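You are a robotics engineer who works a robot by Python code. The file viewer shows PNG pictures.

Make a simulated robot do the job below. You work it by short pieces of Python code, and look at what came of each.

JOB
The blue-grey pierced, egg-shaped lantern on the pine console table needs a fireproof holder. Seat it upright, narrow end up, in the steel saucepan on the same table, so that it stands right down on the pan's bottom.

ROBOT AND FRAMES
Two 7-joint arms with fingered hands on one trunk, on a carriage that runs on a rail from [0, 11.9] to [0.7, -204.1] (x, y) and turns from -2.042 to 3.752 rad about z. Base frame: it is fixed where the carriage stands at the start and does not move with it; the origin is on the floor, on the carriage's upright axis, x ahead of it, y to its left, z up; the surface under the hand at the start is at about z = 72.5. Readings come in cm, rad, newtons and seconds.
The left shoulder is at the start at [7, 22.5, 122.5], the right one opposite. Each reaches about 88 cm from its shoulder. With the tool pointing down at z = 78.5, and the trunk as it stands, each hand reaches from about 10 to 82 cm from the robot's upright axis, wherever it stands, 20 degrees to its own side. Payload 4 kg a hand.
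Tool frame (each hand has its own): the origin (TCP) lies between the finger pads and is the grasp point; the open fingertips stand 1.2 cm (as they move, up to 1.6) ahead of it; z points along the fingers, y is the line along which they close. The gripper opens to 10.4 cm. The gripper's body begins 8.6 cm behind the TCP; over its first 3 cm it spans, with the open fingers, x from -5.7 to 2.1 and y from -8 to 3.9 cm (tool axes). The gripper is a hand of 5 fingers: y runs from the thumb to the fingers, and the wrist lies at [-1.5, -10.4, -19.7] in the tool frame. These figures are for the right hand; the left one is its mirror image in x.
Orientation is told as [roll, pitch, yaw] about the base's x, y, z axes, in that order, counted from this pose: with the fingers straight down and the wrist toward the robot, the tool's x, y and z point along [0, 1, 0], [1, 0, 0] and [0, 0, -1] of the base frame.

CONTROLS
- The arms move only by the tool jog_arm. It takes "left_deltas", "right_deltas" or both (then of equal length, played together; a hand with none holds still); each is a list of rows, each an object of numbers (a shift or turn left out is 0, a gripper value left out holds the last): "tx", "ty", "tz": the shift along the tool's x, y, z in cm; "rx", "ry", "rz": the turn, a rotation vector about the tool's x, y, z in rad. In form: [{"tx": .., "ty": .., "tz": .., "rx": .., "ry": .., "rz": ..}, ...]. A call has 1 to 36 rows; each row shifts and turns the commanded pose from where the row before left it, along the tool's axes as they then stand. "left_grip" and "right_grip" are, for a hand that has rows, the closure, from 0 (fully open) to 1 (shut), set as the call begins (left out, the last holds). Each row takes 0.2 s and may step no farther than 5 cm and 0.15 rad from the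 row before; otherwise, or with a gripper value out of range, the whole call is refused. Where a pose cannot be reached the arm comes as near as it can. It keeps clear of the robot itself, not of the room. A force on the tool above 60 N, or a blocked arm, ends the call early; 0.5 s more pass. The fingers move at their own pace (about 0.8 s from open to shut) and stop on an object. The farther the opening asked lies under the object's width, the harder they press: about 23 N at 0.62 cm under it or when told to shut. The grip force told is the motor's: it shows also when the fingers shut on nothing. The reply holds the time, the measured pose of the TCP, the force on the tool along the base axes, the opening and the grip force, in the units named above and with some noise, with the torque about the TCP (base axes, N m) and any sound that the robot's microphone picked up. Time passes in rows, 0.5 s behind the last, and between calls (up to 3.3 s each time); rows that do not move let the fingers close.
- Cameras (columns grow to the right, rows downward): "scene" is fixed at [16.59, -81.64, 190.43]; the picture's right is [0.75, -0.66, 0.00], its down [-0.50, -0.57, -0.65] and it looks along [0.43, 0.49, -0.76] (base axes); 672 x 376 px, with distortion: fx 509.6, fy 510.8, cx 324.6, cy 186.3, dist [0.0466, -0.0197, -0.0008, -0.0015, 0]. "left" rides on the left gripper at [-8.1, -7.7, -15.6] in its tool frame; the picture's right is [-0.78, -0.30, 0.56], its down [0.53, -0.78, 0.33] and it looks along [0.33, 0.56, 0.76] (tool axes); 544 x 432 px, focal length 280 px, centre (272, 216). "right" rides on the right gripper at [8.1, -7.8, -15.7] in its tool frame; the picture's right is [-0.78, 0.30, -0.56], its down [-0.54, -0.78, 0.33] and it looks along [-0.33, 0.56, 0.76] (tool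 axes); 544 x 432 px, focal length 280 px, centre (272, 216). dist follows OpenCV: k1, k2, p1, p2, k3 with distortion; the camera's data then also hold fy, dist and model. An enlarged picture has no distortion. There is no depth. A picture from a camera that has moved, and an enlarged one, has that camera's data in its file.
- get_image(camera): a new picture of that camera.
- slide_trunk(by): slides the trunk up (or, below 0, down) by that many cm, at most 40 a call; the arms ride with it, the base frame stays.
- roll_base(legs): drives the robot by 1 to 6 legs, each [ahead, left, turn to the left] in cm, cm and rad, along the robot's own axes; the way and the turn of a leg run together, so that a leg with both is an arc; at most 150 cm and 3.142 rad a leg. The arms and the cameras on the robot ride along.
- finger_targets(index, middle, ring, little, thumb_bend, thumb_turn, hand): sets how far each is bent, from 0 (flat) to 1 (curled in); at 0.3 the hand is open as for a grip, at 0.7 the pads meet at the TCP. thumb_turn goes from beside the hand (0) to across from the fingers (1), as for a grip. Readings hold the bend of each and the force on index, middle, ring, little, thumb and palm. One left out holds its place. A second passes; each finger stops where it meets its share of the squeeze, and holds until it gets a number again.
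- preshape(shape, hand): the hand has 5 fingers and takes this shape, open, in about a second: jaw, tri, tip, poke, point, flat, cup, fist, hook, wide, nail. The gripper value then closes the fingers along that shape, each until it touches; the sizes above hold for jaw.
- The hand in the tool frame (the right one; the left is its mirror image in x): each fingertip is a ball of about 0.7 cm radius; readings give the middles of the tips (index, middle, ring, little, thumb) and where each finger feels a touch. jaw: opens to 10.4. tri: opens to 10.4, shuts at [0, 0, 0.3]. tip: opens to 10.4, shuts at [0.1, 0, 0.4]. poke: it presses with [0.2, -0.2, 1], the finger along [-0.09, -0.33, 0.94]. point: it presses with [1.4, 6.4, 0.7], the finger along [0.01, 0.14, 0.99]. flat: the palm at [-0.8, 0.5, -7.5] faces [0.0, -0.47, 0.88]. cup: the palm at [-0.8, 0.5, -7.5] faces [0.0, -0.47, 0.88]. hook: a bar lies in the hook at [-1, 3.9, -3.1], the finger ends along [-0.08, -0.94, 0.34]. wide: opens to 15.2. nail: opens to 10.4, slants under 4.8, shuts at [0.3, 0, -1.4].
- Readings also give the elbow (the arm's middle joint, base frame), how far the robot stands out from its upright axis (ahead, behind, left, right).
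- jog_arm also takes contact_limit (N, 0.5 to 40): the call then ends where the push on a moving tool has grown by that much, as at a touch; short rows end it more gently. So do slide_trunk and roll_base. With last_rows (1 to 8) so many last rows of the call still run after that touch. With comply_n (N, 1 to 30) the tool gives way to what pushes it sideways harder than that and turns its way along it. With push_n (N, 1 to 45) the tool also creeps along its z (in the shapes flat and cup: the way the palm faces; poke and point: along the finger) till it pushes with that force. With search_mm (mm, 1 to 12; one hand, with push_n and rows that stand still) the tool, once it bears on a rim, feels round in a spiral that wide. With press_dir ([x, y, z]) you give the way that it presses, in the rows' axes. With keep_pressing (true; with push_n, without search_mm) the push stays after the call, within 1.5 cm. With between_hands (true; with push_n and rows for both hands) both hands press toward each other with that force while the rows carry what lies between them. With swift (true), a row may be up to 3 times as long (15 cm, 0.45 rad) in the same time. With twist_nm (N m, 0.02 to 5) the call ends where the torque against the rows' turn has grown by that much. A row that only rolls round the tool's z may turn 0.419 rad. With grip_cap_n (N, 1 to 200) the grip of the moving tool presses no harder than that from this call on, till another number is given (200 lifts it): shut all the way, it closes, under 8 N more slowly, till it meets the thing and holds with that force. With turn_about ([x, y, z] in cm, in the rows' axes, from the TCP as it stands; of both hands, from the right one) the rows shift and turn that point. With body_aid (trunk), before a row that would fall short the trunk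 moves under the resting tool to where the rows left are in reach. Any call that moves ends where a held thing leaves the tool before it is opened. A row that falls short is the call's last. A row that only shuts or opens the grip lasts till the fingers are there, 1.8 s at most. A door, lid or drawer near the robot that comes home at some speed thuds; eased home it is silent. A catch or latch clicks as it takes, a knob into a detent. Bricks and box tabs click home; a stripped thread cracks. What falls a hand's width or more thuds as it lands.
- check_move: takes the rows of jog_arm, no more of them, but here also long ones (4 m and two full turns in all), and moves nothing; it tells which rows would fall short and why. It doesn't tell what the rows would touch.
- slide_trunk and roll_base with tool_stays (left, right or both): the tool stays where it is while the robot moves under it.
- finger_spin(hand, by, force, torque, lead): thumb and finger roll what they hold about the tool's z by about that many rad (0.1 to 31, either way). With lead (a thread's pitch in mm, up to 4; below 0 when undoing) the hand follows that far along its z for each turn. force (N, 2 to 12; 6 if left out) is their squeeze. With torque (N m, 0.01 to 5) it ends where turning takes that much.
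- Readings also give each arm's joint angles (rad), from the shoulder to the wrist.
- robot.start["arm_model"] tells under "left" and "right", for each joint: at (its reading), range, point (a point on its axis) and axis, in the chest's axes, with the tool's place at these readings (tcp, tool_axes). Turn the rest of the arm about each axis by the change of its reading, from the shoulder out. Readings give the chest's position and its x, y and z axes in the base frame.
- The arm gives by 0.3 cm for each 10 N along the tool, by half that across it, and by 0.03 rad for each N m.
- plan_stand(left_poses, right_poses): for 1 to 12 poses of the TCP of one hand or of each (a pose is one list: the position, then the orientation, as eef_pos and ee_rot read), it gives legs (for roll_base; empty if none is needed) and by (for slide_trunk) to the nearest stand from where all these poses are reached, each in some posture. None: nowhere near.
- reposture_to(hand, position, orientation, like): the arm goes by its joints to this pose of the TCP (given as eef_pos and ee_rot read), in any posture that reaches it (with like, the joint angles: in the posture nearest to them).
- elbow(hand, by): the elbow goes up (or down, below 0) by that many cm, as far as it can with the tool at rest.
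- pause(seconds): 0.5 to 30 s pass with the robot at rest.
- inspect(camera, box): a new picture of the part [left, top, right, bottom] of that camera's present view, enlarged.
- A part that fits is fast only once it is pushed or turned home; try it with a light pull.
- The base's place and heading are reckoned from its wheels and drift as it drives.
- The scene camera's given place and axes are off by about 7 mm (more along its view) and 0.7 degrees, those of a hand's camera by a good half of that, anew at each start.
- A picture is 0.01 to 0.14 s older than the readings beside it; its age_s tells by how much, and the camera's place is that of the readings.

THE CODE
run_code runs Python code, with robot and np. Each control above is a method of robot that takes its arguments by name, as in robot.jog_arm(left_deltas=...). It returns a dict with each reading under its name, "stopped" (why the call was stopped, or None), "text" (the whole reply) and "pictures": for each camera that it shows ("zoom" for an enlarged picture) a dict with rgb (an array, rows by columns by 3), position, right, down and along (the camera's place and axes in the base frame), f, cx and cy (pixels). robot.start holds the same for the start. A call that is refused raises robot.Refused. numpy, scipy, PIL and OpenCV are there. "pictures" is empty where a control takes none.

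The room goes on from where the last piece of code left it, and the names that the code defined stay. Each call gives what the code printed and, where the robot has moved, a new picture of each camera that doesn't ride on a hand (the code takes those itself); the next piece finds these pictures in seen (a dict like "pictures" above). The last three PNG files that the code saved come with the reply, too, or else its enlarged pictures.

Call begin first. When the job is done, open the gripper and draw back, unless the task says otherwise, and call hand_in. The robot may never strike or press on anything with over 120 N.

Request:
begin()

```text
The code runs in /workdir/runs/start0.
time_s: 0.0
left_eef_pos: [60.17, 16.81, 95.79]
left_ee_rot: [-0.001, 0.0, 0.0]
left_ft_force: [-1.1, -0.6, 1.0]
left_moment: [-0.02, 0.02, 0.0]
left_gripper_width: 10.33
left_gripper_force: 0.2
left_shape: jaw
left_bend: [0.3, 0.3, 0.3, 0.3, 0.3, 0.97]
left_finger forces: [0.0, 0.0, 0.0, 0.1, 0.1, 0.0]
left_fingertips: [[-0.6, 5.83, 0.31], [1.09, 5.84, 0.38], [2.86, 5.98, 0.01], [4.26, 5.72, -1.83], [0.01, -5.86, 0.2]]
left_joint angles: [0.625, 0.314, -0.414, 1.827, 0.279, -1.674, 0.468]
left_elbow: [27.69, 32.62, 97.19]
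right_eef_pos: [54.37, -30.92, 103.3]
right_ee_rot: [0.0, 0.0, -0.001]
right_ft_force: [0.7, -0.6, -0.8]
right_moment: [0.06, -0.01, -0.03]
right_gripper_width: 10.35
right_gripper_force: 0.1
right_shape: jaw
right_bend: [0.3, 0.3, 0.3, 0.3, 0.3, 0.97]
right_finger forces: [0.1, 0.1, 0.1, 0.1, 0.0, 0.1]
right_fingertips: [[0.68, 5.8, 0.28], [-1.11, 5.94, 0.34], [-2.78, 5.92, 0.03], [-4.29, 5.69, -1.89], [0.02, -5.96, 0.23]]
right_joint angles: [-0.597, 2.307, 0.286, 2.033, 1.22, -0.557, 1.243]
right_elbow: [21.84, -47.2, 140.89]
trunk travel left (down, up): [-72.0, 22.0]
robot x, y, heading: [0.12, -0.2, -0.0]
stands out: [67.8, 22.8, 39.3, 226.2]
chest position: [-0.06, -0.02, 122.55]
chest axes: [[1.0, 0.0, 0.0], [0.0, 1.0, 0.0], [0.0, 0.0, 1.0]]
at 0 s; pictures: scene
```

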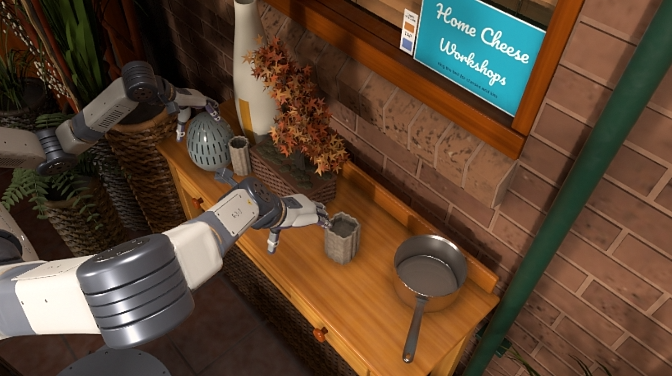

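```python
from PIL import Image
import json
print({k:v for k,v in robot.start.items() if k not in ('pictures','text')})
def save(p,name,scale=1):
    im=Image.fromarray(np.asarray(p['rgb']).astype(np.uint8))
    if scale!=1: im=im.resize((int(im.width*scale),int(im.height*scale)),Image.LANCZOS)
    im.save(name)
def info(p): return {k:v for k,v in p.items() if k!='rgb'}
L=robot.get_image(camera='left'); R=robot.get_image(camera='right')
print(L['pictures'].keys())
pl=L['pictures']['left']; pr=R['pictures']['right']
print(info(pl),info(pr))
save(pl,'l.png',2);save(pr,'r.png',2)
S=robot.get_image(camera='scene'); ps=S['pictures']['scene']; print(info(ps)); save(ps,'s.png',2)
```

```text
{'stopped': None, 'time_s': 0.0, 'left_eef_pos': [60.17, 16.81, 95.79], 'left_ee_rot': [-0.001, 0.0, 0.0], 'left_ft_force': [-1.1, -0.6, 1.0], 'left_moment': [-0.02, 0.02, 0.0], 'left_gripper_width': 10.33, 'left_gripper_force': 0.2, 'left_shape': 'jaw', 'left_bend': [0.3, 0.3, 0.3, 0.3, 0.3, 0.97], 'left_finger forces': [0.0, 0.0, 0.0, 0.1, 0.1, 0.0], 'left_fingertips': [[-0.6, 5.83, 0.31], [1.09, 5.84, 0.38], [2.86, 5.98, 0.01], [4.26, 5.72, -1.83], [0.01, -5.86, 0.2]], 'left_joint angles': [0.625, 0.314, -0.414, 1.827, 0.279, -1.674, 0.468], 'left_elbow': [27.69, 32.62, 97.19], 'right_eef_pos': [54.37, -30.92, 103.3], 'right_ee_rot': [0.0, 0.0, -0.001], 'right_ft_force': [0.7, -0.6, -0.8], 'right_moment': [0.06, -0.01, -0.03], 'right_gripper_width': 10.35, 'right_gripper_force': 0.1, 'right_shape': 'jaw', 'right_bend': [0.3, 0.3, 0.3, 0.3, 0.3, 0.97], 'right_finger forces': [0.1, 0.1, 0.1, 0.1, 0.0, 0.1], 'right_fingertips': [[0.68, 5.8, 0.28], [-1.11, 5.94, 0.34], [-2.78, 5.92, 0.03], [-4.29, 5.69, -1.89], [0.02, -5.96, 0.23]], 'right_joint angles': [-0.597, 2.307, 0.286, 2.033, 1.22,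 -0.557, 1.243], 'right_elbow': [21.84, -47.2, 140.89], 'trunk travel left (down, up)': [-72.0, 22.0], 'robot x, y, heading': [0.12, -0.2, -0.0], 'stands out': [67.8, 22.8, 39.3, 226.2], 'chest position': [-0.06, -0.02, 122.55], 'chest axes': [[1.0, 0.0, 0.0], [0.0, 1.0, 0.0], [0.0, 0.0, 1.0]], 'arm_model': {'left': {'at': [0.62448, 0.31468, -0.41294, 1.82788, 0.28013, -1.67412, 0.46688], 'range': [[-1.15192, 2.96706], [-0.40143, 2.56563], [-2.56563, 2.56563], [0.03491, 2.51327], [-2.86234, 2.86234], [-2.00713, 2.00713], [-3.00197, 3.00197]], 'point': [[7.0, 15.5, 0.0], [7.0, 22.5, 0.0], [12.67, 25.66, -7.87], [27.53, 32.26, -25.36], [35.65, 28.08, -20.32], [49.74, 18.33, -6.9], [53.05, 18.33, -11.29]], 'axis': [[0.0, -1.0, 0.0], [0.8113, 0.0, 0.5846], [-0.556, -0.3095, 0.7715], [-0.1599, -0.871, -0.4646], [-0.6475, 0.4478, -0.6166], [-0.3597, -0.8929, -0.2708], [-0.6016, 0.0, 0.7988]], 'slides': [False, False, False, False, False, False, False], 'tcp': [60.18, 16.83, -26.63], 'tool_axes': [[0.0001, 1.0, 0.0], [1.0, -0.0001, -0.0003], [-0.0003, 0.0, -1.0]]}, 'right': {'at': [-0.59708, 2.30733, 0.28623, 2.03383, 1.21999, -0.55659, 1.24302], 'range': [[-1.15192, 2.96706], [-0.40143, 2.56563], [-2.56563, 2.56563], [0.03491, 2.51327], [-2.86234, 2.86234], [-2.00713, 2.00713], [-3.00197, 3.00197]], 'point': [[7.0, -15.5, 0.0], [7.0, -22.5, 0.0], [10.85, -30.06, 5.67], [21.66, -47.31, 18.15], [29.77, -43.34, 12.92], [43.83, -32.45, 0.39], [47.14, -32.44, -4.0]], 'axis': [[0.0, -1.0, 0.0], [-0.827, 0.0, 0.5622], [0.3776, -0.7409, 0.5555], [0.166, 0.6443, 0.7465], [0.6464, 0.5006, -0.5758], [0.7564, -0.3214, 0.5696], [0.6017, 0.0005, -0.7987]], 'slides': [False, False, False, False, False, False, False], 'tcp': [54.27, -30.94, -19.33], 'tool_axes': [[-0.0006, 1.0, 0.0001], [1.0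, 0.0006, -0.0002], [-0.0002, 0.0001, -1.0]]}}}
dict_keys(['left'])
{'position': array([ 52.34,   8.86, 111.48]), 'right': array([-0.2951, -0.7753, -0.5585]), 'down': array([-0.7769,  0.5349, -0.3322]), 'along': array([ 0.5563,  0.3359, -0.7601]), 'f': 280.3, 'cx': 272.0, 'cy': 216.0, 'age_s': 0.05} {'position': array([ 46.52, -22.82, 118.98]), 'right': array([ 0.2962, -0.7764,  0.5563]), 'down': array([-0.7769, -0.5347, -0.3327]), 'along': array([ 0.5557, -0.3337, -0.7615]), 'f': 280.3, 'cx': 272.0, 'cy': 216.0, 'age_s': 0.03}
{'position': array([ 16.59, -81.64, 190.43]), 'right': array([ 0.7514, -0.6599,  0.    ]), 'down': array([-0.4996, -0.5688, -0.6533]), 'along': array([ 0.4311,  0.4909, -0.7571]), 'f': 509.6, 'cx': 324.6, 'cy': 186.3, 'fy': 510.8, 'dist': array([ 0.0466, -0.0197, -0.0008, -0.0015,  0.    ]), 'model': 'radial', 'age_s': 0.064}
at 0 s; pictures: l.png, r.png, s.png
```

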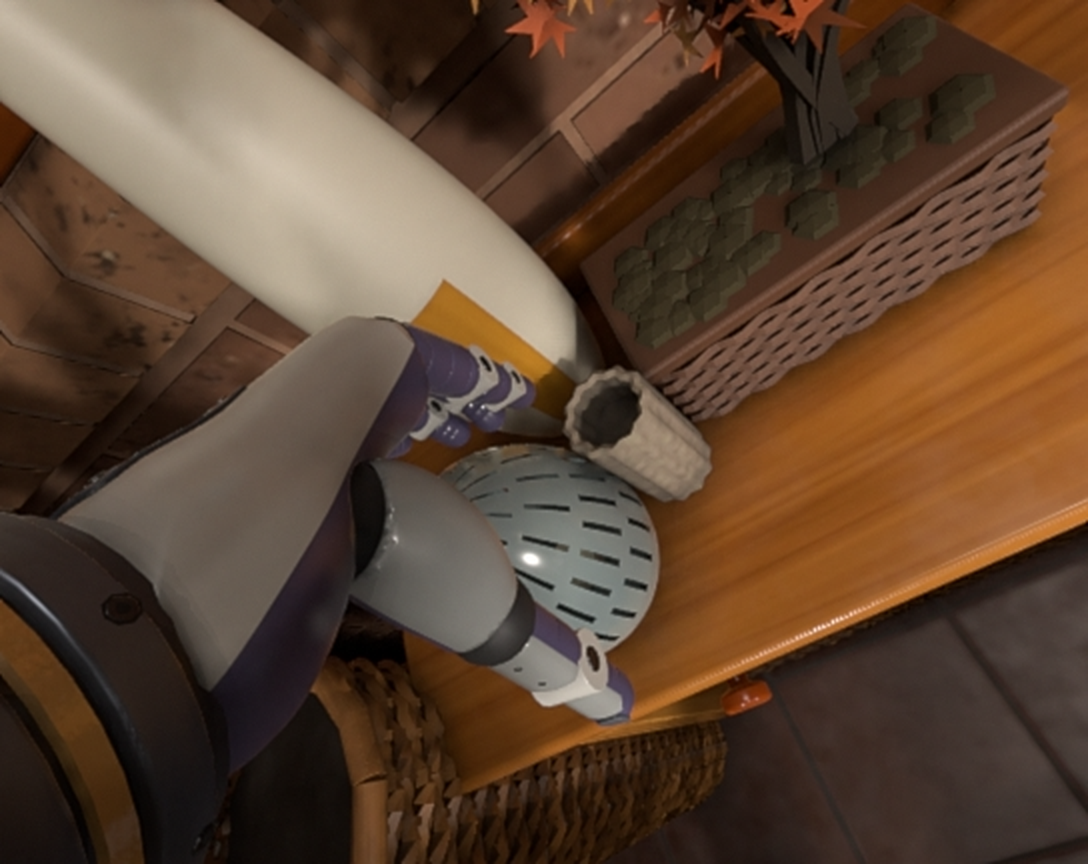

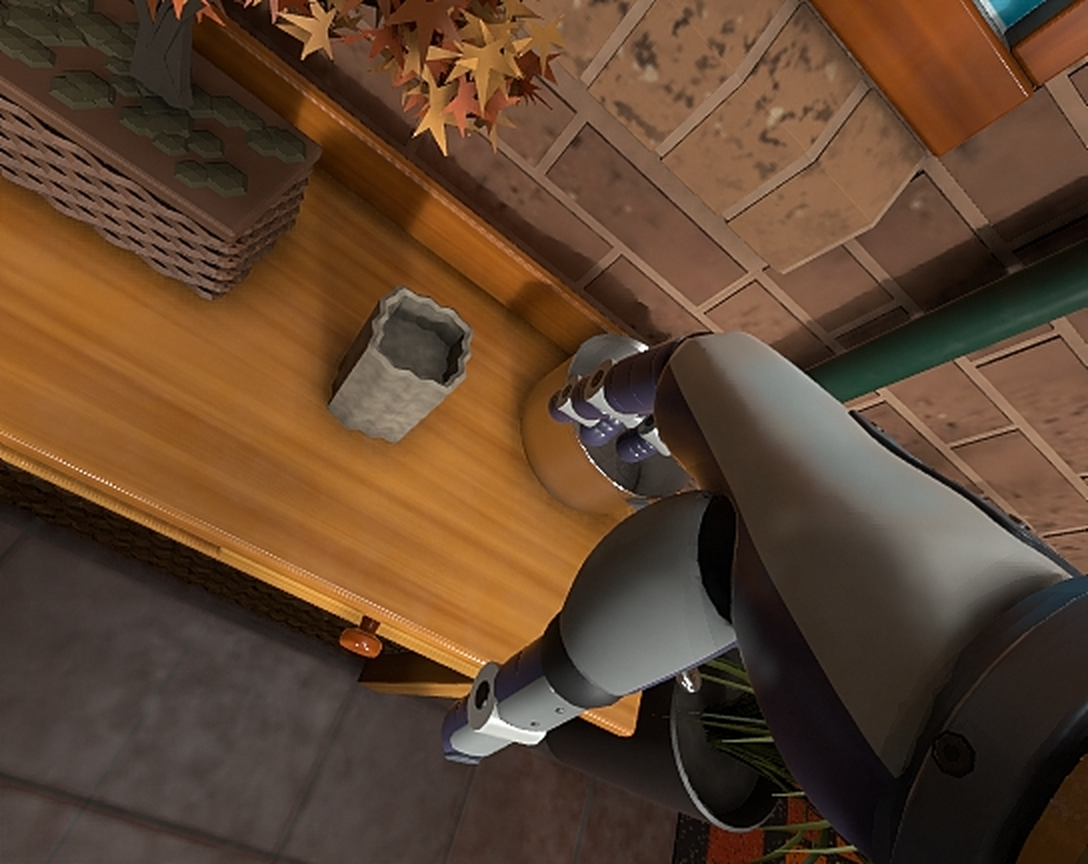

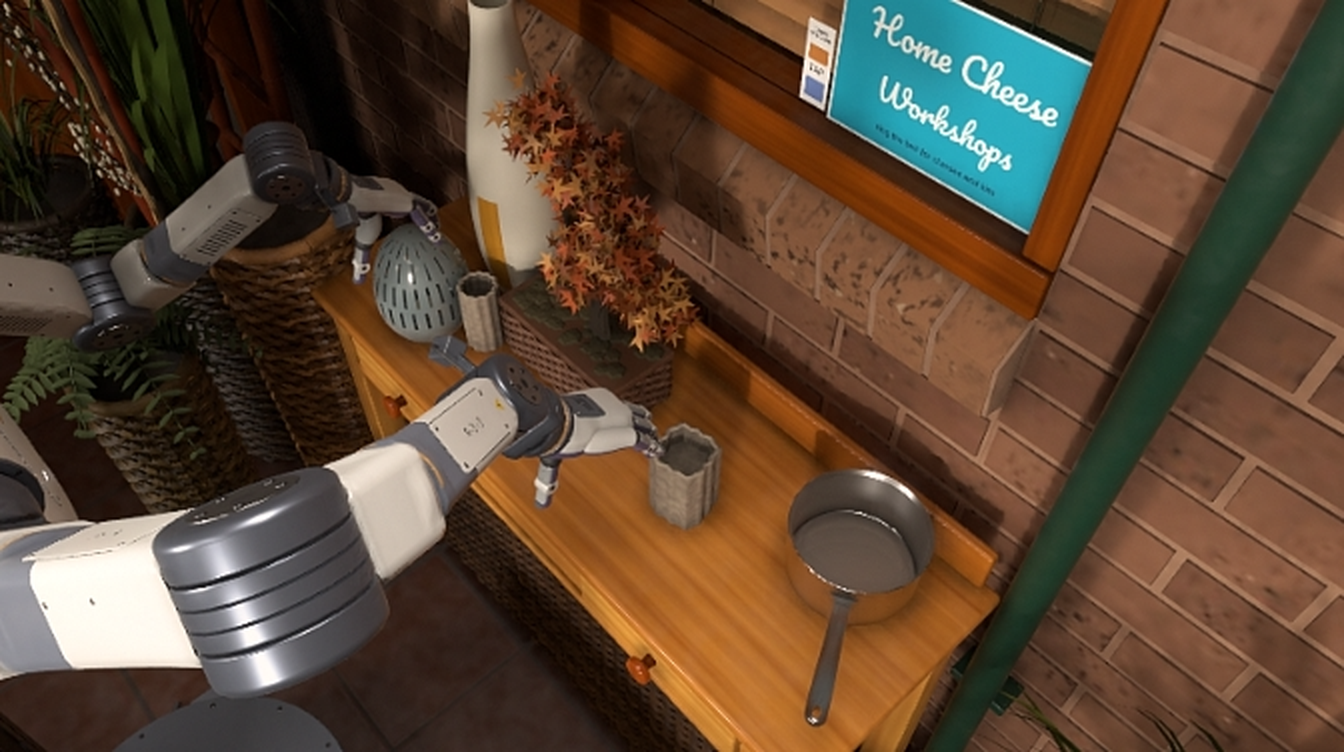

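```python
z1=robot.inspect(camera='scene',box=[160,80,272,192])['pictures']['zoom']; print(info(z1), z1['rgb'].shape); save(z1,'z1.png')
z2=robot.inspect(camera='scene',box=[370,220,510,370])['pictures']['zoom']; print(info(z2), z2['rgb'].shape); save(z2,'z2.png')
```

```text
{'position': array([ 16.59, -81.64, 190.43]), 'right': array([ 0.7514, -0.6599,  0.    ]), 'down': array([-0.4996, -0.5688, -0.6533]), 'along': array([ 0.4311,  0.4909, -0.7571]), 'f': 1727.2, 'cx': 702.0, 'cy': 358.1, 'age_s': 0.064} (378, 672, 3)
{'position': array([ 16.59, -81.64, 190.43]), 'right': array([ 0.7514, -0.6599,  0.    ]), 'down': array([-0.4996, -0.5688, -0.6533]), 'along': array([ 0.4311,  0.4909, -0.7571]), 'f': 1292.1, 'cx': 44.4, 'cy': -85.1, 'age_s': 0.064} (378, 672, 3)
at 0 s; pictures: z1.png, z2.png
```

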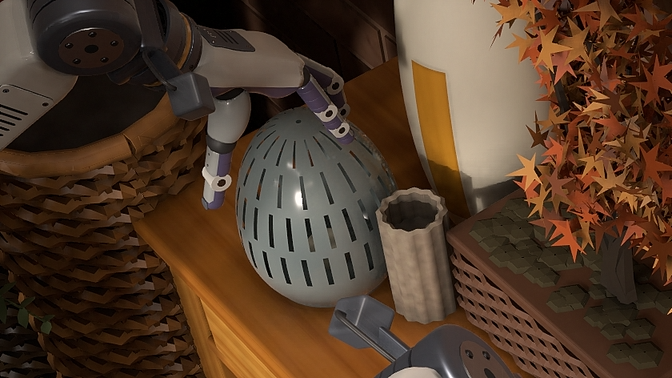

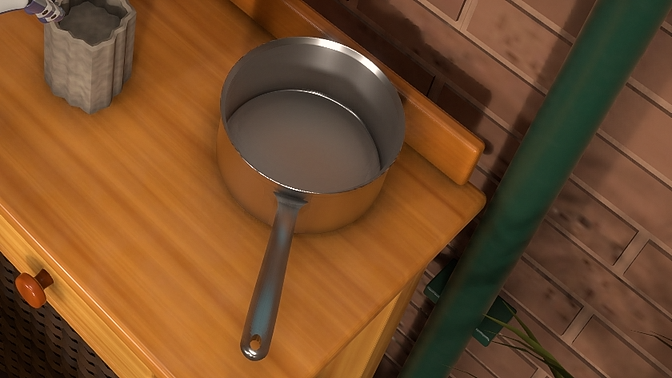

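```python
import cv2
from scipy.spatial.transform import Rotation as Rot
from scipy.optimize import least_squares
def ray(p,u,v):
    fx=p['f']; fy=p.get('fy',fx)
    if 'dist' in p and p['dist'] is not None:
        K=np.array([[fx,0,p['cx']],[0,fy,p['cy']],[0,0,1.]])
        x,y=cv2.undistortPoints(np.array([[[u,v]]],float),K,np.array(p['dist'],float))[0,0]
    else: x=(u-p['cx'])/fx; y=(v-p['cy'])/fy
    d=np.array(p['along'])+x*np.array(p['right'])+y*np.array(p['down'])
    return np.array(p['position'],float), d/np.linalg.norm(d)
def onz(p,u,v,z):
    o,d=ray(p,u,v); return o+d*(z-o[2])/d[2]
def proj(p,X):
    X=np.atleast_2d(X)-np.array(p['position'])
    z=X@np.array(p['along']); x=X@np.array(p['right'])/z; y=X@np.array(p['down'])/z
    if 'dist' in p and p['dist'] is not None:
        k1,k2,p1,p2,k3=p['dist']; r2=x*x+y*y; c=1+k1*r2+k2*r2*r2+k3*r2**3
        x,y=x*c+2*p1*x*y+p2*(r2+2*x*x), y*c+p1*(r2+2*y*y)+2*p2*x*y
    return np.stack([p['cx']+p['f']*x,p['cy']+p.get('fy',p['f'])*y],1)
def tri(obs):
    A=np.zeros((3,3));b=np.zeros(3)
    for p,u,v in obs:
        o,d=ray(p,u,v);M=np.eye(3)-np.outer(d,d);A+=M;b+=M@o
    X=np.linalg.solve(A,b)
    return X,[np.round(proj(p,X)[0]-[u,v],1) for p,u,v in obs]
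np.set_printoptions(precision=2,suppress=True)
print('small vase top',tri([(z1,413,209),(pl,606/2,408/2)]))
print('planter corner',tri([(pl,1067/2,92/2),(pr,233/2,243/2)]))
print('planter corner back',tri([(pl,912/2,4/2),(pr,320/2,150/2)]))
print('knob right',tri([(z2,31,289),(pr,360/2,641/2)]))
print('knob left',tri([(ps,392/2,406/2),(pl,746/2,696/2)]))
for z in [86,88,90,92]: print('lantern top',z,onz(z1,298,122,z))
for z in [80,81,82,83]: print('pan rim',z,onz(z2,220,112,z),onz(z2,405,118,z),onz(z2,313,37,z),onz(z2,313,193,z))
print('table corners',onz(z1,134,232,72.5),onz(z2,486,200,72.5),onz(pr,630/2,735/2,72.5),onz(pl,462/2,792/2,72.5))
z1b=robot.inspect(camera='scene',box=[170,100,260,180])['pictures']['zoom']; print(info(z1b), z1b['rgb'].shape); save(z1b,'z1.png',2)
```

```text
small vase top (array([69.19, 15.79, 85.99]), [array([ 3. , -6.4]), array([4.1, 3.7])])
planter corner (array([ 73.49, -11.53,  80.28]), [array([2.8, 3.8]), array([ 1.9, -2.7])])
planter corner back (array([ 85.36, -11.34,  81.  ]), [array([1. , 1.6]), array([ 0.7, -1.2])])
knob right (array([ 54.62, -37.08,  63.56]), [array([ 5.4, -3.4]), array([-2.5,  3.2])])
knob left (array([54.89, 22.88, 62.36]), [array([ 3.8, -0.9]), array([1. , 8.8])])
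lantern top 86 [67.2  31.42 86.  ]
lantern top 88 [66.23 29.26 88.  ]
lantern top 90 [65.26 27.09 90.  ]
lantern top 92 [64.29 24.93 92.  ]
pan rim 80 [ 75.5  -41.11  80.  ] [ 88.81 -53.73  80.  ] [ 89.43 -41.19  80.  ] [ 75.61 -53.19  80.  ]
pan rim 81 [ 74.96 -41.48  81.  ] [ 88.15 -53.98  81.  ] [ 88.77 -41.55  81.  ] [ 75.07 -53.45  81.  ]
pan rim 82 [ 74.43 -41.84  82.  ] [ 87.5  -54.23  82.  ] [ 88.11 -41.92  82.  ] [ 74.54 -53.7   82.  ]
pan rim 83 [ 73.89 -42.21  83.  ] [ 86.85 -54.49  83.  ] [ 87.45 -42.28  83.  ] [ 74.   -53.96  83.  ]
table corners [53.24 42.95 72.5 ] [ 92.18 -63.34  72.5 ] [ 56.36 -63.1   72.5 ] [56.74 43.52 72.5 ]
{'position': array([ 16.59, -81.64, 190.43]), 'right': array([ 0.75, -0.66,  0.  ]), 'down': array([-0.5 , -0.57, -0.65]), 'along': array([ 0.43,  0.49, -0.76]), 'f': 2417.0, 'cx': 853.3, 'cy': 406.9, 'age_s': 0.064} (378, 672, 3)
at 0 s; pictures: z1.png
```

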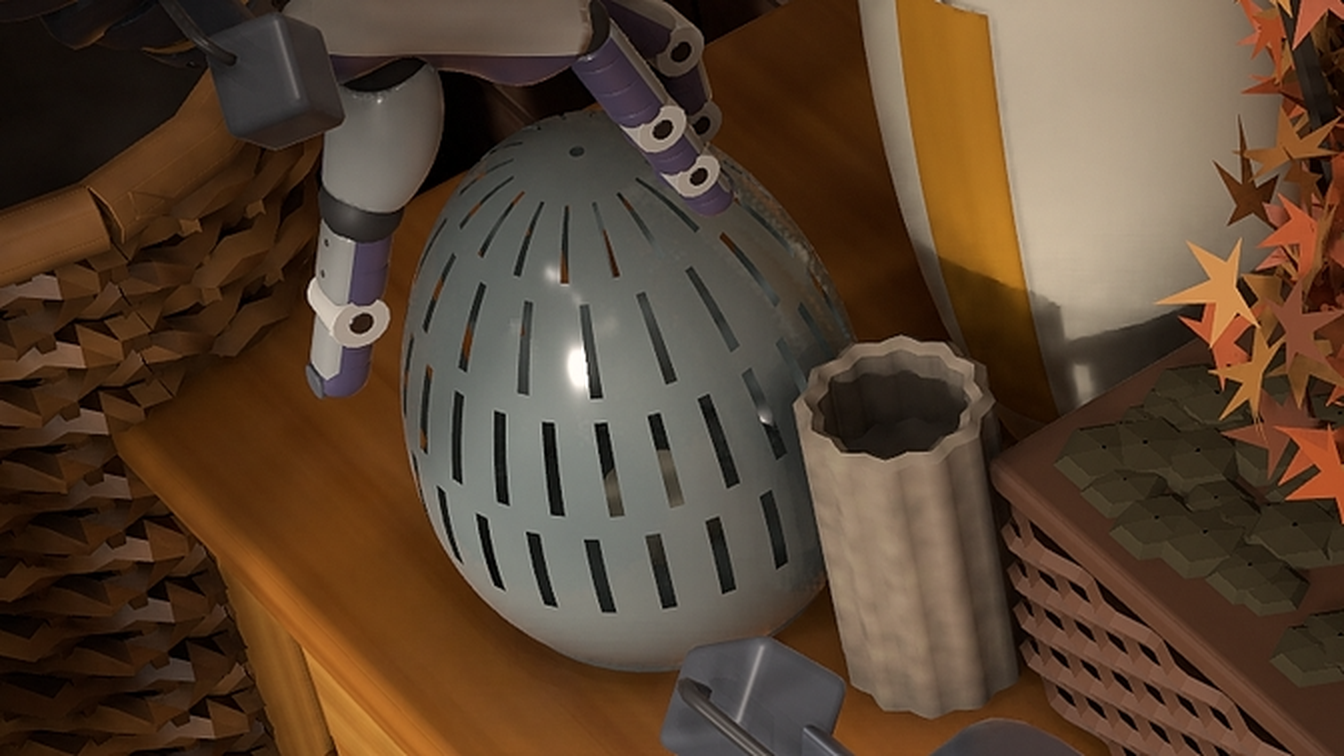

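```python
R0=np.array([[0,1,0],[1,0,0],[0,0,-1.]]).T
def rpy2R(r): return Rot.from_euler('xyz',r).as_matrix()@R0
def R2rpy(R): return Rot.from_matrix(R@R0.T).as_euler('xyz')
state={'r':robot.start}
def upd(r):
    if 'left_eef_pos' in r: state['r']=r
    return r
def pose(h):
    r=state['r']; return np.array(r[h+'_eef_pos'],float), rpy2R(r[h+'_ee_rot'])
def rows_between(p0,Ra,p1,Rb,step=3.0,rstep=0.1,n=None):
    rv=Rot.from_matrix(Ra.T@Rb).as_rotvec()
    if n is None: n=int(max(1,np.ceil(np.linalg.norm(p1-p0)/step),np.ceil(np.linalg.norm(rv)/rstep)))
    rows=[];Rc=Ra.copy();dR=Rot.from_rotvec(rv/n).as_matrix()
    for i in range(n):
        t=Rc.T@((p1-p0)/n)
        rows.append(dict(tx=float(t[0]),ty=float(t[1]),tz=float(t[2]),rx=float(rv[0]/n),ry=float(rv[1]/n),rz=float(rv[2]/n)))
        Rc=Rc@dR
    return rows
def mk(h,p=None,R=None,d=None,**k):
    p0,Ra=pose(h)
    p1=p0+np.array(d,float) if d is not None else (p0 if p is None else np.array(p,float))
    Rb=Ra if R is None else (rpy2R(R) if np.shape(R)==(3,) else R)
    return rows_between(p0,Ra,p1,Rb,**k)
def show(r,h):
    print('t',r['time_s'],'stopped',r['stopped'])
    for k in ['eef_pos','ee_rot','ft_force','moment','gripper_width','gripper_force','bend','finger forces','joint angles','elbow']:
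        print(' ',h,k,r.get(h+'_'+k))
def go(h,p=None,R=None,d=None,step=3.0,rstep=0.1,n=None,quiet=False,**kw):
    rows=mk(h,p,R,d,step=step,rstep=rstep,n=n)
    r=upd(robot.jog_arm(**{h+'_deltas':rows},**kw))
    if not quiet: show(r,h)
    return r
def chk(h,p=None,R=None,d=None,**k):
    r=robot.check_move(**{h+'_deltas':mk(h,p,R,d,**k)}); print(r['text']); return r
def cam(h,name=None,scale=2):
    p=robot.get_image(camera=h)['pictures'][h]
    if name: save(p,name,scale)
    return p
chk('left',p=[52,24,106])
r=go('left',p=[52,24,106])
print(r['text'])
l1=cam('left','l.png')
z1c=robot.inspect(camera='scene',box=[170,100,260,180])['pictures']['zoom']; save(z1c,'z1.png',2)
```

```text
every row is in reach
left fingertips at the last pose, as now bent (base frame): [[57.8, 23.4, 105.8], [57.9, 25.1, 105.7], [58.0, 26.8, 106.1], [57.7, 28.3, 108.0], [46.1, 24.0, 105.9]]
t 1.6 stopped None
  left eef_pos [51.99, 24.1, 106.1]
  left ee_rot [-0.001, -0.002, 0.0]
  left ft_force [0.1, -0.3, -0.4]
  left moment [-0.01, 0.02, -0.02]
  left gripper_width 10.36
  left gripper_force 0.0
  left bend [0.3, 0.3, 0.3, 0.3, 0.3, 0.97]
  left finger forces [0.0, 0.0, 0.0, 0.1, 0.1, 0.0]
  left joint angles [0.688, 0.56, -0.264, 2.152, 0.602, -1.963, 0.543]
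  left elbow [26.91, 40.12, 101.37]
time_s: 1.6
left_eef_pos: [51.99, 24.1, 106.1]
left_ee_rot: [-0.001, -0.002, 0.0]
left_ft_force: [0.1, -0.3, -0.4]
left_moment: [-0.01, 0.02, -0.02]
left_gripper_width: 10.36
left_gripper_force: 0.0
left_shape: jaw
left_bend: [0.3, 0.3, 0.3, 0.3, 0.3, 0.97]
left_finger forces: [0.0, 0.0, 0.0, 0.1, 0.1, 0.0]
left_fingertips: [[-0.6, 5.83, 0.31], [1.09, 5.84, 0.38], [2.86, 5.98, 0.01], [4.26, 5.72, -1.83], [0.01, -5.86, 0.2]]
left_joint angles: [0.688, 0.56, -0.264, 2.152, 0.602, -1.963, 0.543]
left_elbow: [26.91, 40.12, 101.37]
right_eef_pos: [54.36, -30.92, 103.3]
right_ee_rot: [0.0, 0.0, -0.001]
right_ft_force: [1.0, -0.2, -1.0]
right_moment: [0.0, 0.01, 0.02]
right_gripper_width: 10.35
right_gripper_force: 0.0
right_shape: jaw
right_bend: [0.3, 0.3, 0.3, 0.3, 0.3, 0.97]
right_finger forces: [0.0, 0.0, 0.0, 0.1, 0.0, 0.0]
right_fingertips: [[0.68, 5.8, 0.28], [-1.11, 5.94, 0.34], [-2.78, 5.92, 0.03], [-4.29, 5.69, -1.89], [0.02, -5.96, 0.23]]
right_joint angles: [-0.597, 2.307, 0.286, 2.033, 1.22, -0.557, 1.243]
right_elbow: [21.84, -47.2, 140.89]
left joints allow a turn about the tool's z of: [3.84, -2.094]
trunk travel left (down, up): [-72.0, 22.0]
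robot x, y, heading: [0.12, -0.2, -0.0]
stands out: [61.9, 22.8, 47.7, 226.2]
chest position: [-0.07, -0.02, 122.54]
chest axes: [[1.0, 0.0, 0.0001], [0.0, 1.0, 0.0], [-0.0001, 0.0, 1.0]]
at 2 s; pictures: scene, l.png, z1.png
```

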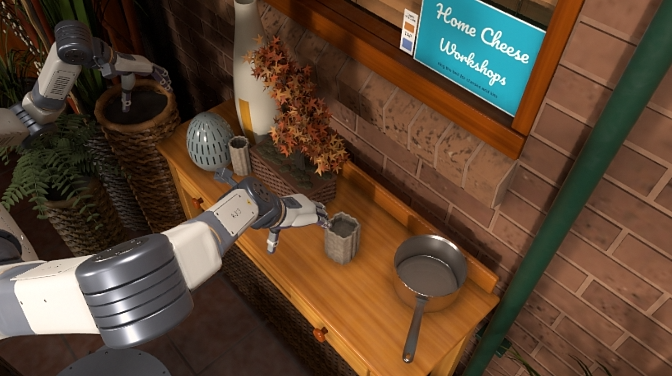

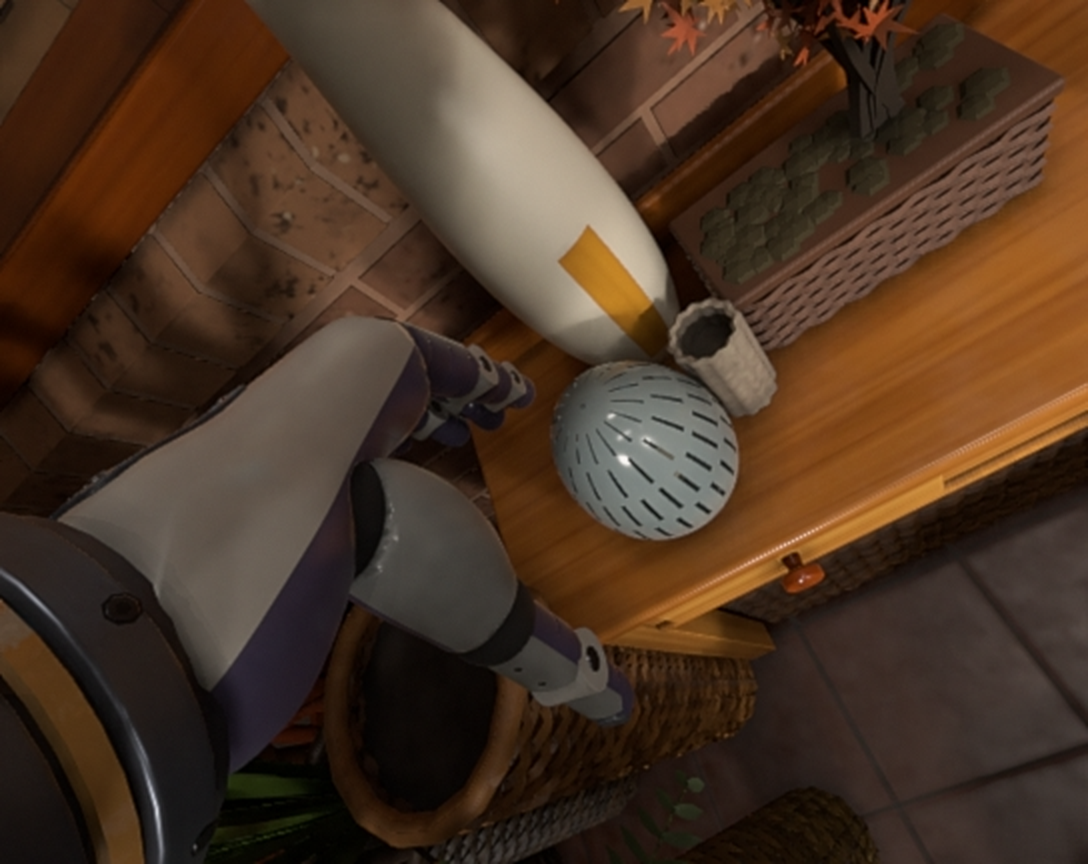

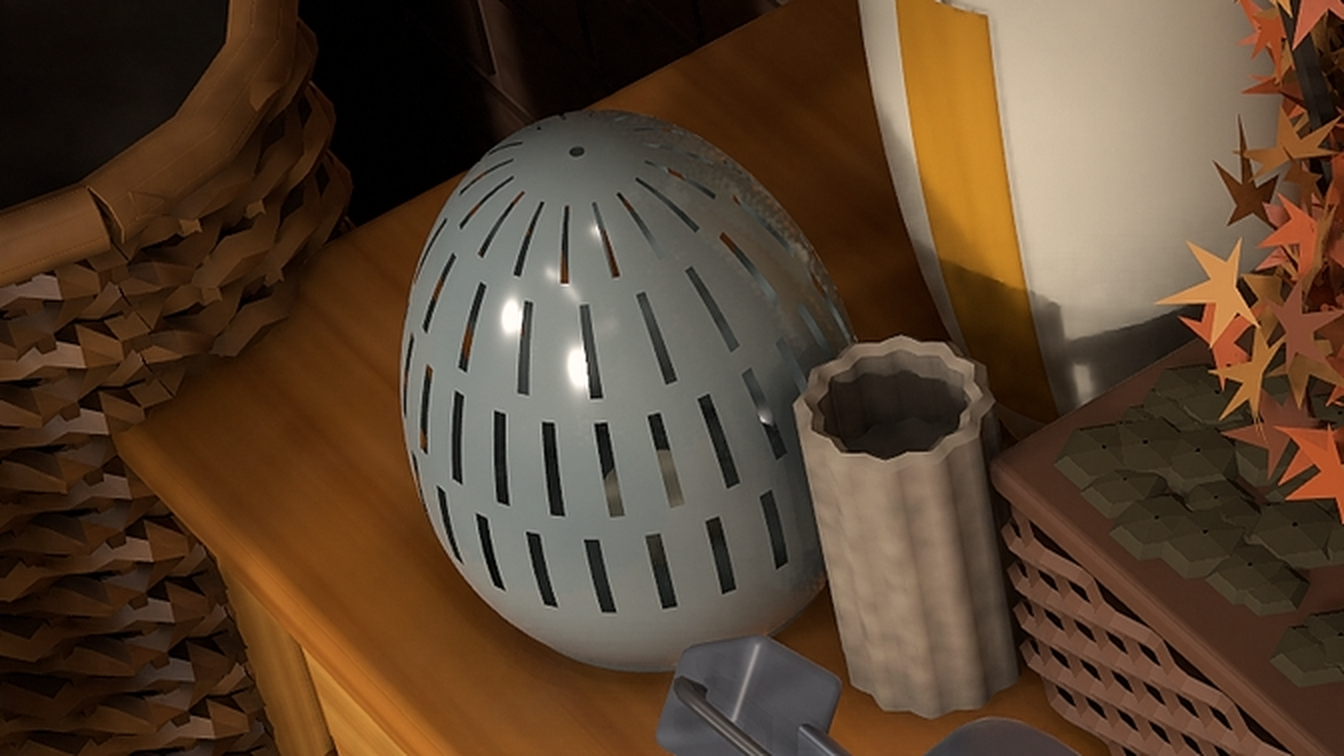

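```python
def zoom_at(h,X,half,name=None,scale=2):
    p=cam(h); u,v=proj(p,X)[0]
    H,W=p['rgb'].shape[:2]
    box=[int(max(0,u-half)),int(max(0,v-half)),int(min(W,u+half)),int(min(H,v+half))]
    z=robot.inspect(camera=h,box=box)['pictures']['zoom']
    if name: save(z,name,scale)
    return p,z
l1,l1z=zoom_at('left',[65,27,81],62,'a.png'); print(info(l1z),l1z['rgb'].shape)
chk('left',p=[47,25,95],R=[0,-0.65,0])
```

```text
{'position': array([ 44.26,  16.04, 121.59]), 'right': array([-0.29, -0.78, -0.56]), 'down': array([-0.78,  0.53, -0.33]), 'along': array([ 0.56,  0.34, -0.76]), 'f': 976.6, 'cx': 104.8, 'cy': 149.8, 'age_s': 0.039} (432, 544, 3)
every row is in reach
left fingertips at the last pose, as now bent (base frame): [[51.8, 24.3, 98.3], [52.0, 26.0, 98.2], [51.8, 27.7, 98.6], [50.4, 29.2, 100.0], [42.4, 25.0, 91.3]]
at 2 s; pictures: scene, a.png
```

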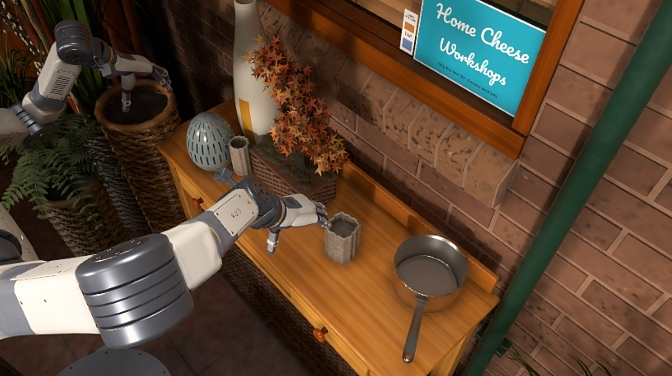

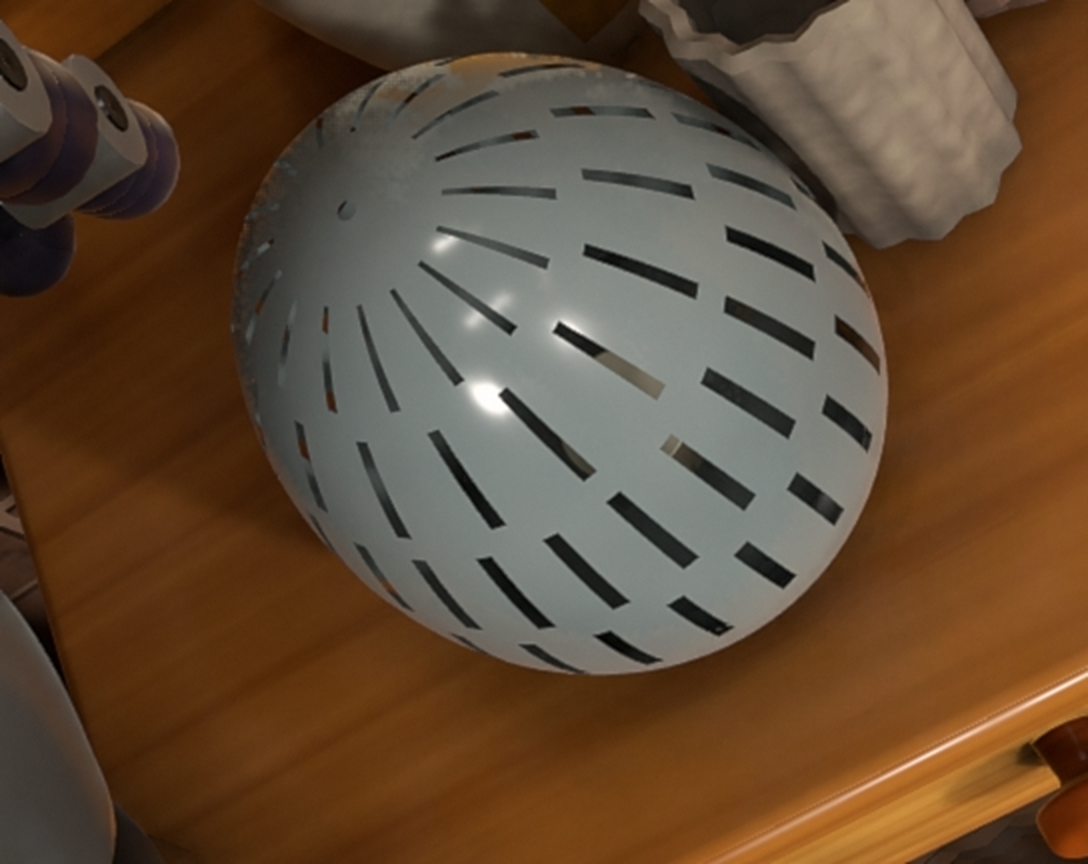

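```python
print('top',tri([(z1c,577/2,151/2),(l1z,346/2,210/2)]))
r=go('left',p=[48,31,93],R=[0,-0.65,0])
l2,l2z=zoom_at('left',[65,27,81],75,'a.png'); save(l2,'l.png',2)
```

```text
top (array([64.95, 25.38, 92.16]), [array([ 4. , -9.4]), array([12.7, 11. ])])
t 3.5 stopped None
  left eef_pos [48.01, 30.98, 93.08]
  left ee_rot [-0.002, -0.645, 0.003]
  left ft_force [0.1, 0.1, -0.4]
  left moment [-0.05, 0.0, 0.0]
  left gripper_width 10.36
  left gripper_force 0.1
  left bend [0.3, 0.3, 0.3, 0.3, 0.3, 0.97]
  left finger forces [0.1, 0.0, 0.0, 0.0, 0.1, 0.0]
  left joint angles [-0.403, 0.579, 0.099, 2.302, 0.054, -0.628, 0.545]
  left elbow [-2.43, 41.32, 95.7]
at 3 s; pictures: scene, a.png, l.png
```

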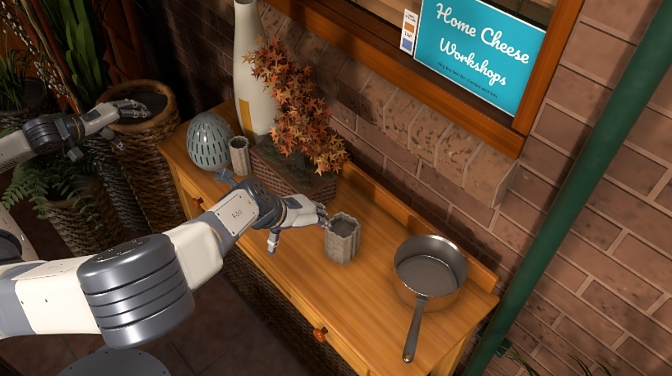

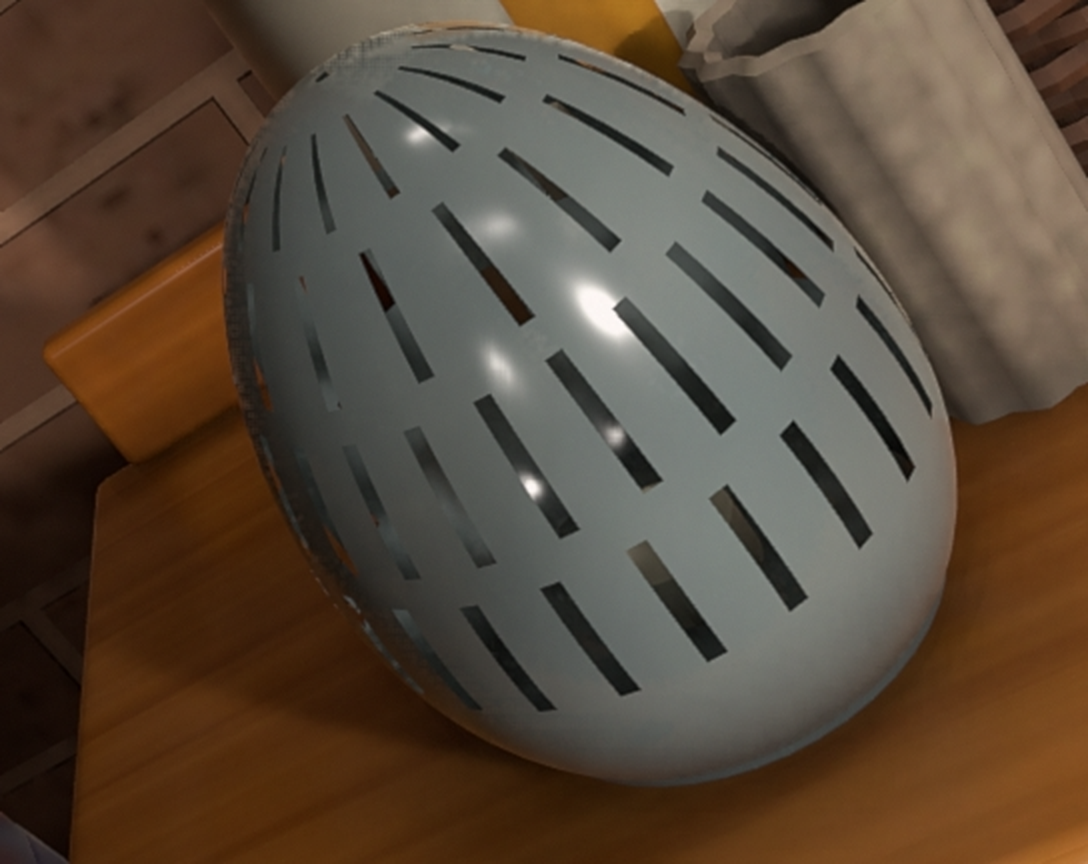

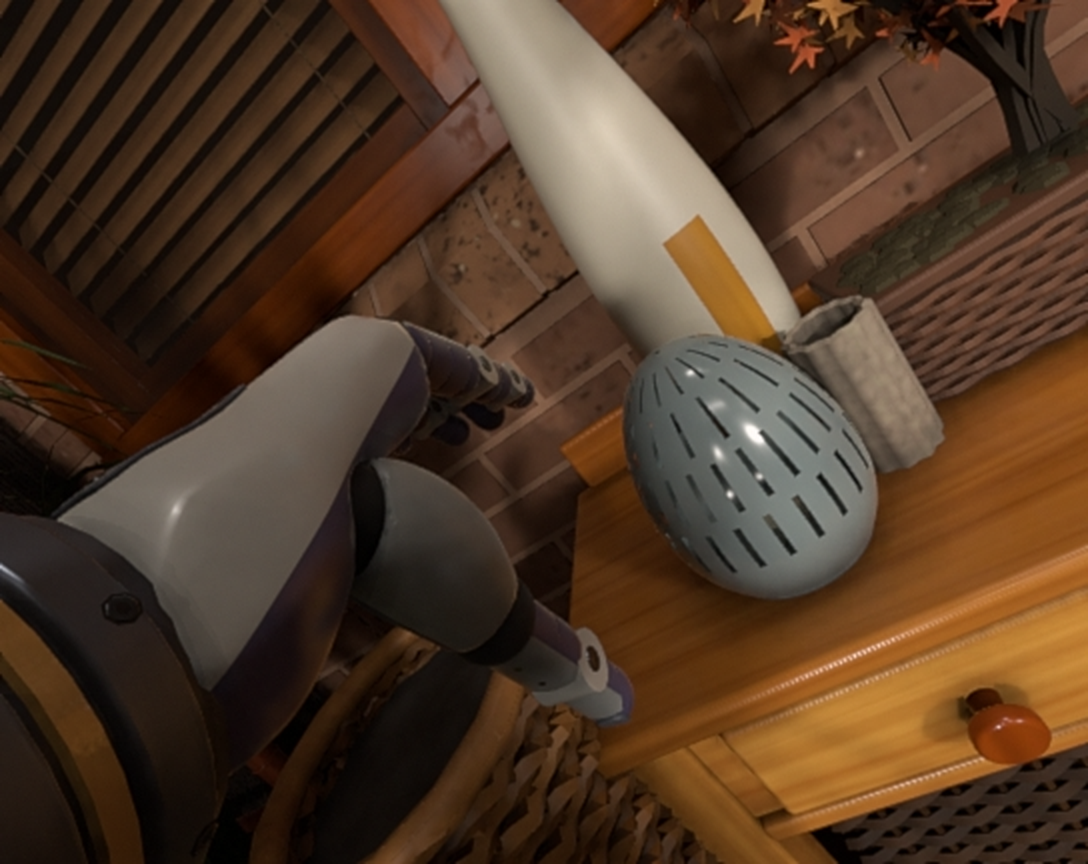

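```python
print('top LL',tri([(l2z,322/2,77/2),(l1z,346/2,210/2)]))
print('small vase',tri([(l2,826/2,322/2),(l1,706/2,331/2),(pl,606/2,408/2)]))
print('yellow corner',tri([(l2,698/2,215/2),(l1,588/2,226/2),(pl,445/2,281/2)]))
print('yellow corner2',tri([(l2,664/2,245/2),(l1,558/2,261/2)]))
print('knob',tri([(l2,1010/2,734/2),(l1,802/2,577/2),(pl,746/2,696/2)]))
print('planter corner',tri([(l1,1063/2,80/2),(pl,1067/2,92/2)]))
sil1=np.array([(232,300),(240,235),(270,165),(330,105),(400,68),(500,52),(600,65),(700,105),(780,162),(840,232),(878,315),(888,390),(876,470),(840,550),(780,612),(700,656),(600,675),(500,660),(400,607),(320,530),(265,440),(240,370)])/2
sil2=np.array([(222,260),(232,190),(265,120),(320,65),(380,32),(450,21),(530,28),(620,58),(700,102),(780,165),(850,235),(910,320),(945,410),(957,500),(945,580),(920,645),(860,712),(780,764),(680,787),(580,775),(480,735),(400,668),(320,580),(265,475),(232,360)])/2
def prof(par,t):
    zb,H,Rm,k,n=par
    # egg: t in 0..pi
    z=zb+H*(1-np.cos(t))/2
    r=Rm*np.sin(t)**n*(1+k*np.cos(t))
    return r,z
tt=np.linspace(0.001,np.pi-0.001,400)
def sil_res(p,pts,c,par):
    r,z=prof(par,tt); out=[]
    for u,v in pts:
        o,d=ray(p,u,v); s=(z-o[2])/d[2]; P=o[None,:2]+s[:,None]*d[None,:2]
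        out.append(np.min(np.linalg.norm(P-c,axis=1)-r)*abs(d[2])**0.5)
    return out
def f(x): return np.array(sil_res(l1z,sil1,x[:2],x[2:])+sil_res(l2z,sil2,x[:2],x[2:]))
s=least_squares(f,[65,26,72.5,18,7,0.15,1.0]); print(s.x,s.fun)
egg=s.x.copy()
r_,z_=prof(egg[2:],tt)
for z in np.arange(72,92,1.0): print(z,round(2*np.interp(z,z_,r_),2), round(np.degrees(np.arctan(np.interp(z+.1,z_,r_)*5-np.interp(z-.1,z_,r_)*5)),1))
```

```text
top LL (array([67.17, 26.47, 90.2 ]), [array([ 3.4, -1.1]), array([-3.3,  1.6])])
small vase (array([71.2 , 16.73, 83.96]), [array([ 1.7, -0.2]), array([-1. , -0.9]), array([-0.5,  1.3])])
yellow corner (array([77.64, 19.22, 93.88]), [array([ 1.8, -0. ]), array([-0.3, -0.3]), array([-1.9,  0.6])])
yellow corner2 (array([76.64, 22.45, 93.91]), [array([ 0.8, -0.3]), array([-0.7,  0.4])])
knob (array([55.91, 22.16, 63.57]), [array([1. , 0.4]), array([-0.2, -0.5]), array([-0.3,  0.4])])
planter corner (array([ 73.45, -11.15,  81.17]), [array([-0.2,  0.1]), array([ 0.3, -0.1])])
[67.31 26.45 70.74 19.51  7.1   0.18  0.86] [-0.11 -0.1  -0.04 -0.03  0.05  0.08  0.06  0.04  0.05  0.07  0.09  0.07
  0.03  0.05  0.   -0.02  0.   -0.   -0.08 -0.13 -0.15 -0.12  0.16  0.14
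  0.06 -0.04 -0.   -0.02  0.02  0.03  0.01 -0.04 -0.06 -0.08 -0.14 -0.16
 -0.16 -0.06 -0.04  0.09  0.11  0.03  0.05 -0.02  0.13  0.16  0.15]
72.0 8.92 53.5
73.0 11.02 39.5
74.0 12.37 28.9
75.0 13.28 20.4
76.0 13.89 13.4
77.0 14.26 7.6
78.0 14.43 2.6
79.0 14.44 -1.9
80.0 14.31 -5.8
81.0 14.04 -9.4
82.0 13.65 -12.9
83.0 13.13 -16.2
84.0 12.48 -19.5
85.0 11.71 -23.0
86.0 10.77 -27.0
87.0 9.65 -31.7
88.0 8.27 -38.0
89.0 6.43 -47.9
90.0 3.21 -70.6
91.0 0.03 0.0
at 3 s; pictures: none, as the robot has not moved
```

```python
r=go('left',p=[50,27,104],R=[0,-0.2,0],quiet=True)
r=go('right',p=[60,-52,103])
r1,r1z=zoom_at('right',[81.5,-48,78],75,'a.png'); save(r1,'r.png',2)
```

```text
t 7.1 stopped None
  right eef_pos [59.99, -52.04, 102.86]
  right ee_rot [0.001, 0.0, 0.0]
  right ft_force [-0.6, -0.6, -0.3]
  right moment [0.02, -0.02, 0.02]
  right gripper_width 10.35
  right gripper_force 0.1
  right bend [0.3, 0.3, 0.3, 0.3, 0.3, 0.97]
  right finger forces [0.0, 0.0, 0.1, 0.0, 0.0, 0.0]
  right joint angles [-0.763, 2.023, 0.394, 1.419, 1.944, -0.585, 0.051]
  right elbow [18.93, -52.71, 132.53]
at 7 s; pictures: scene, a.png, r.png
```

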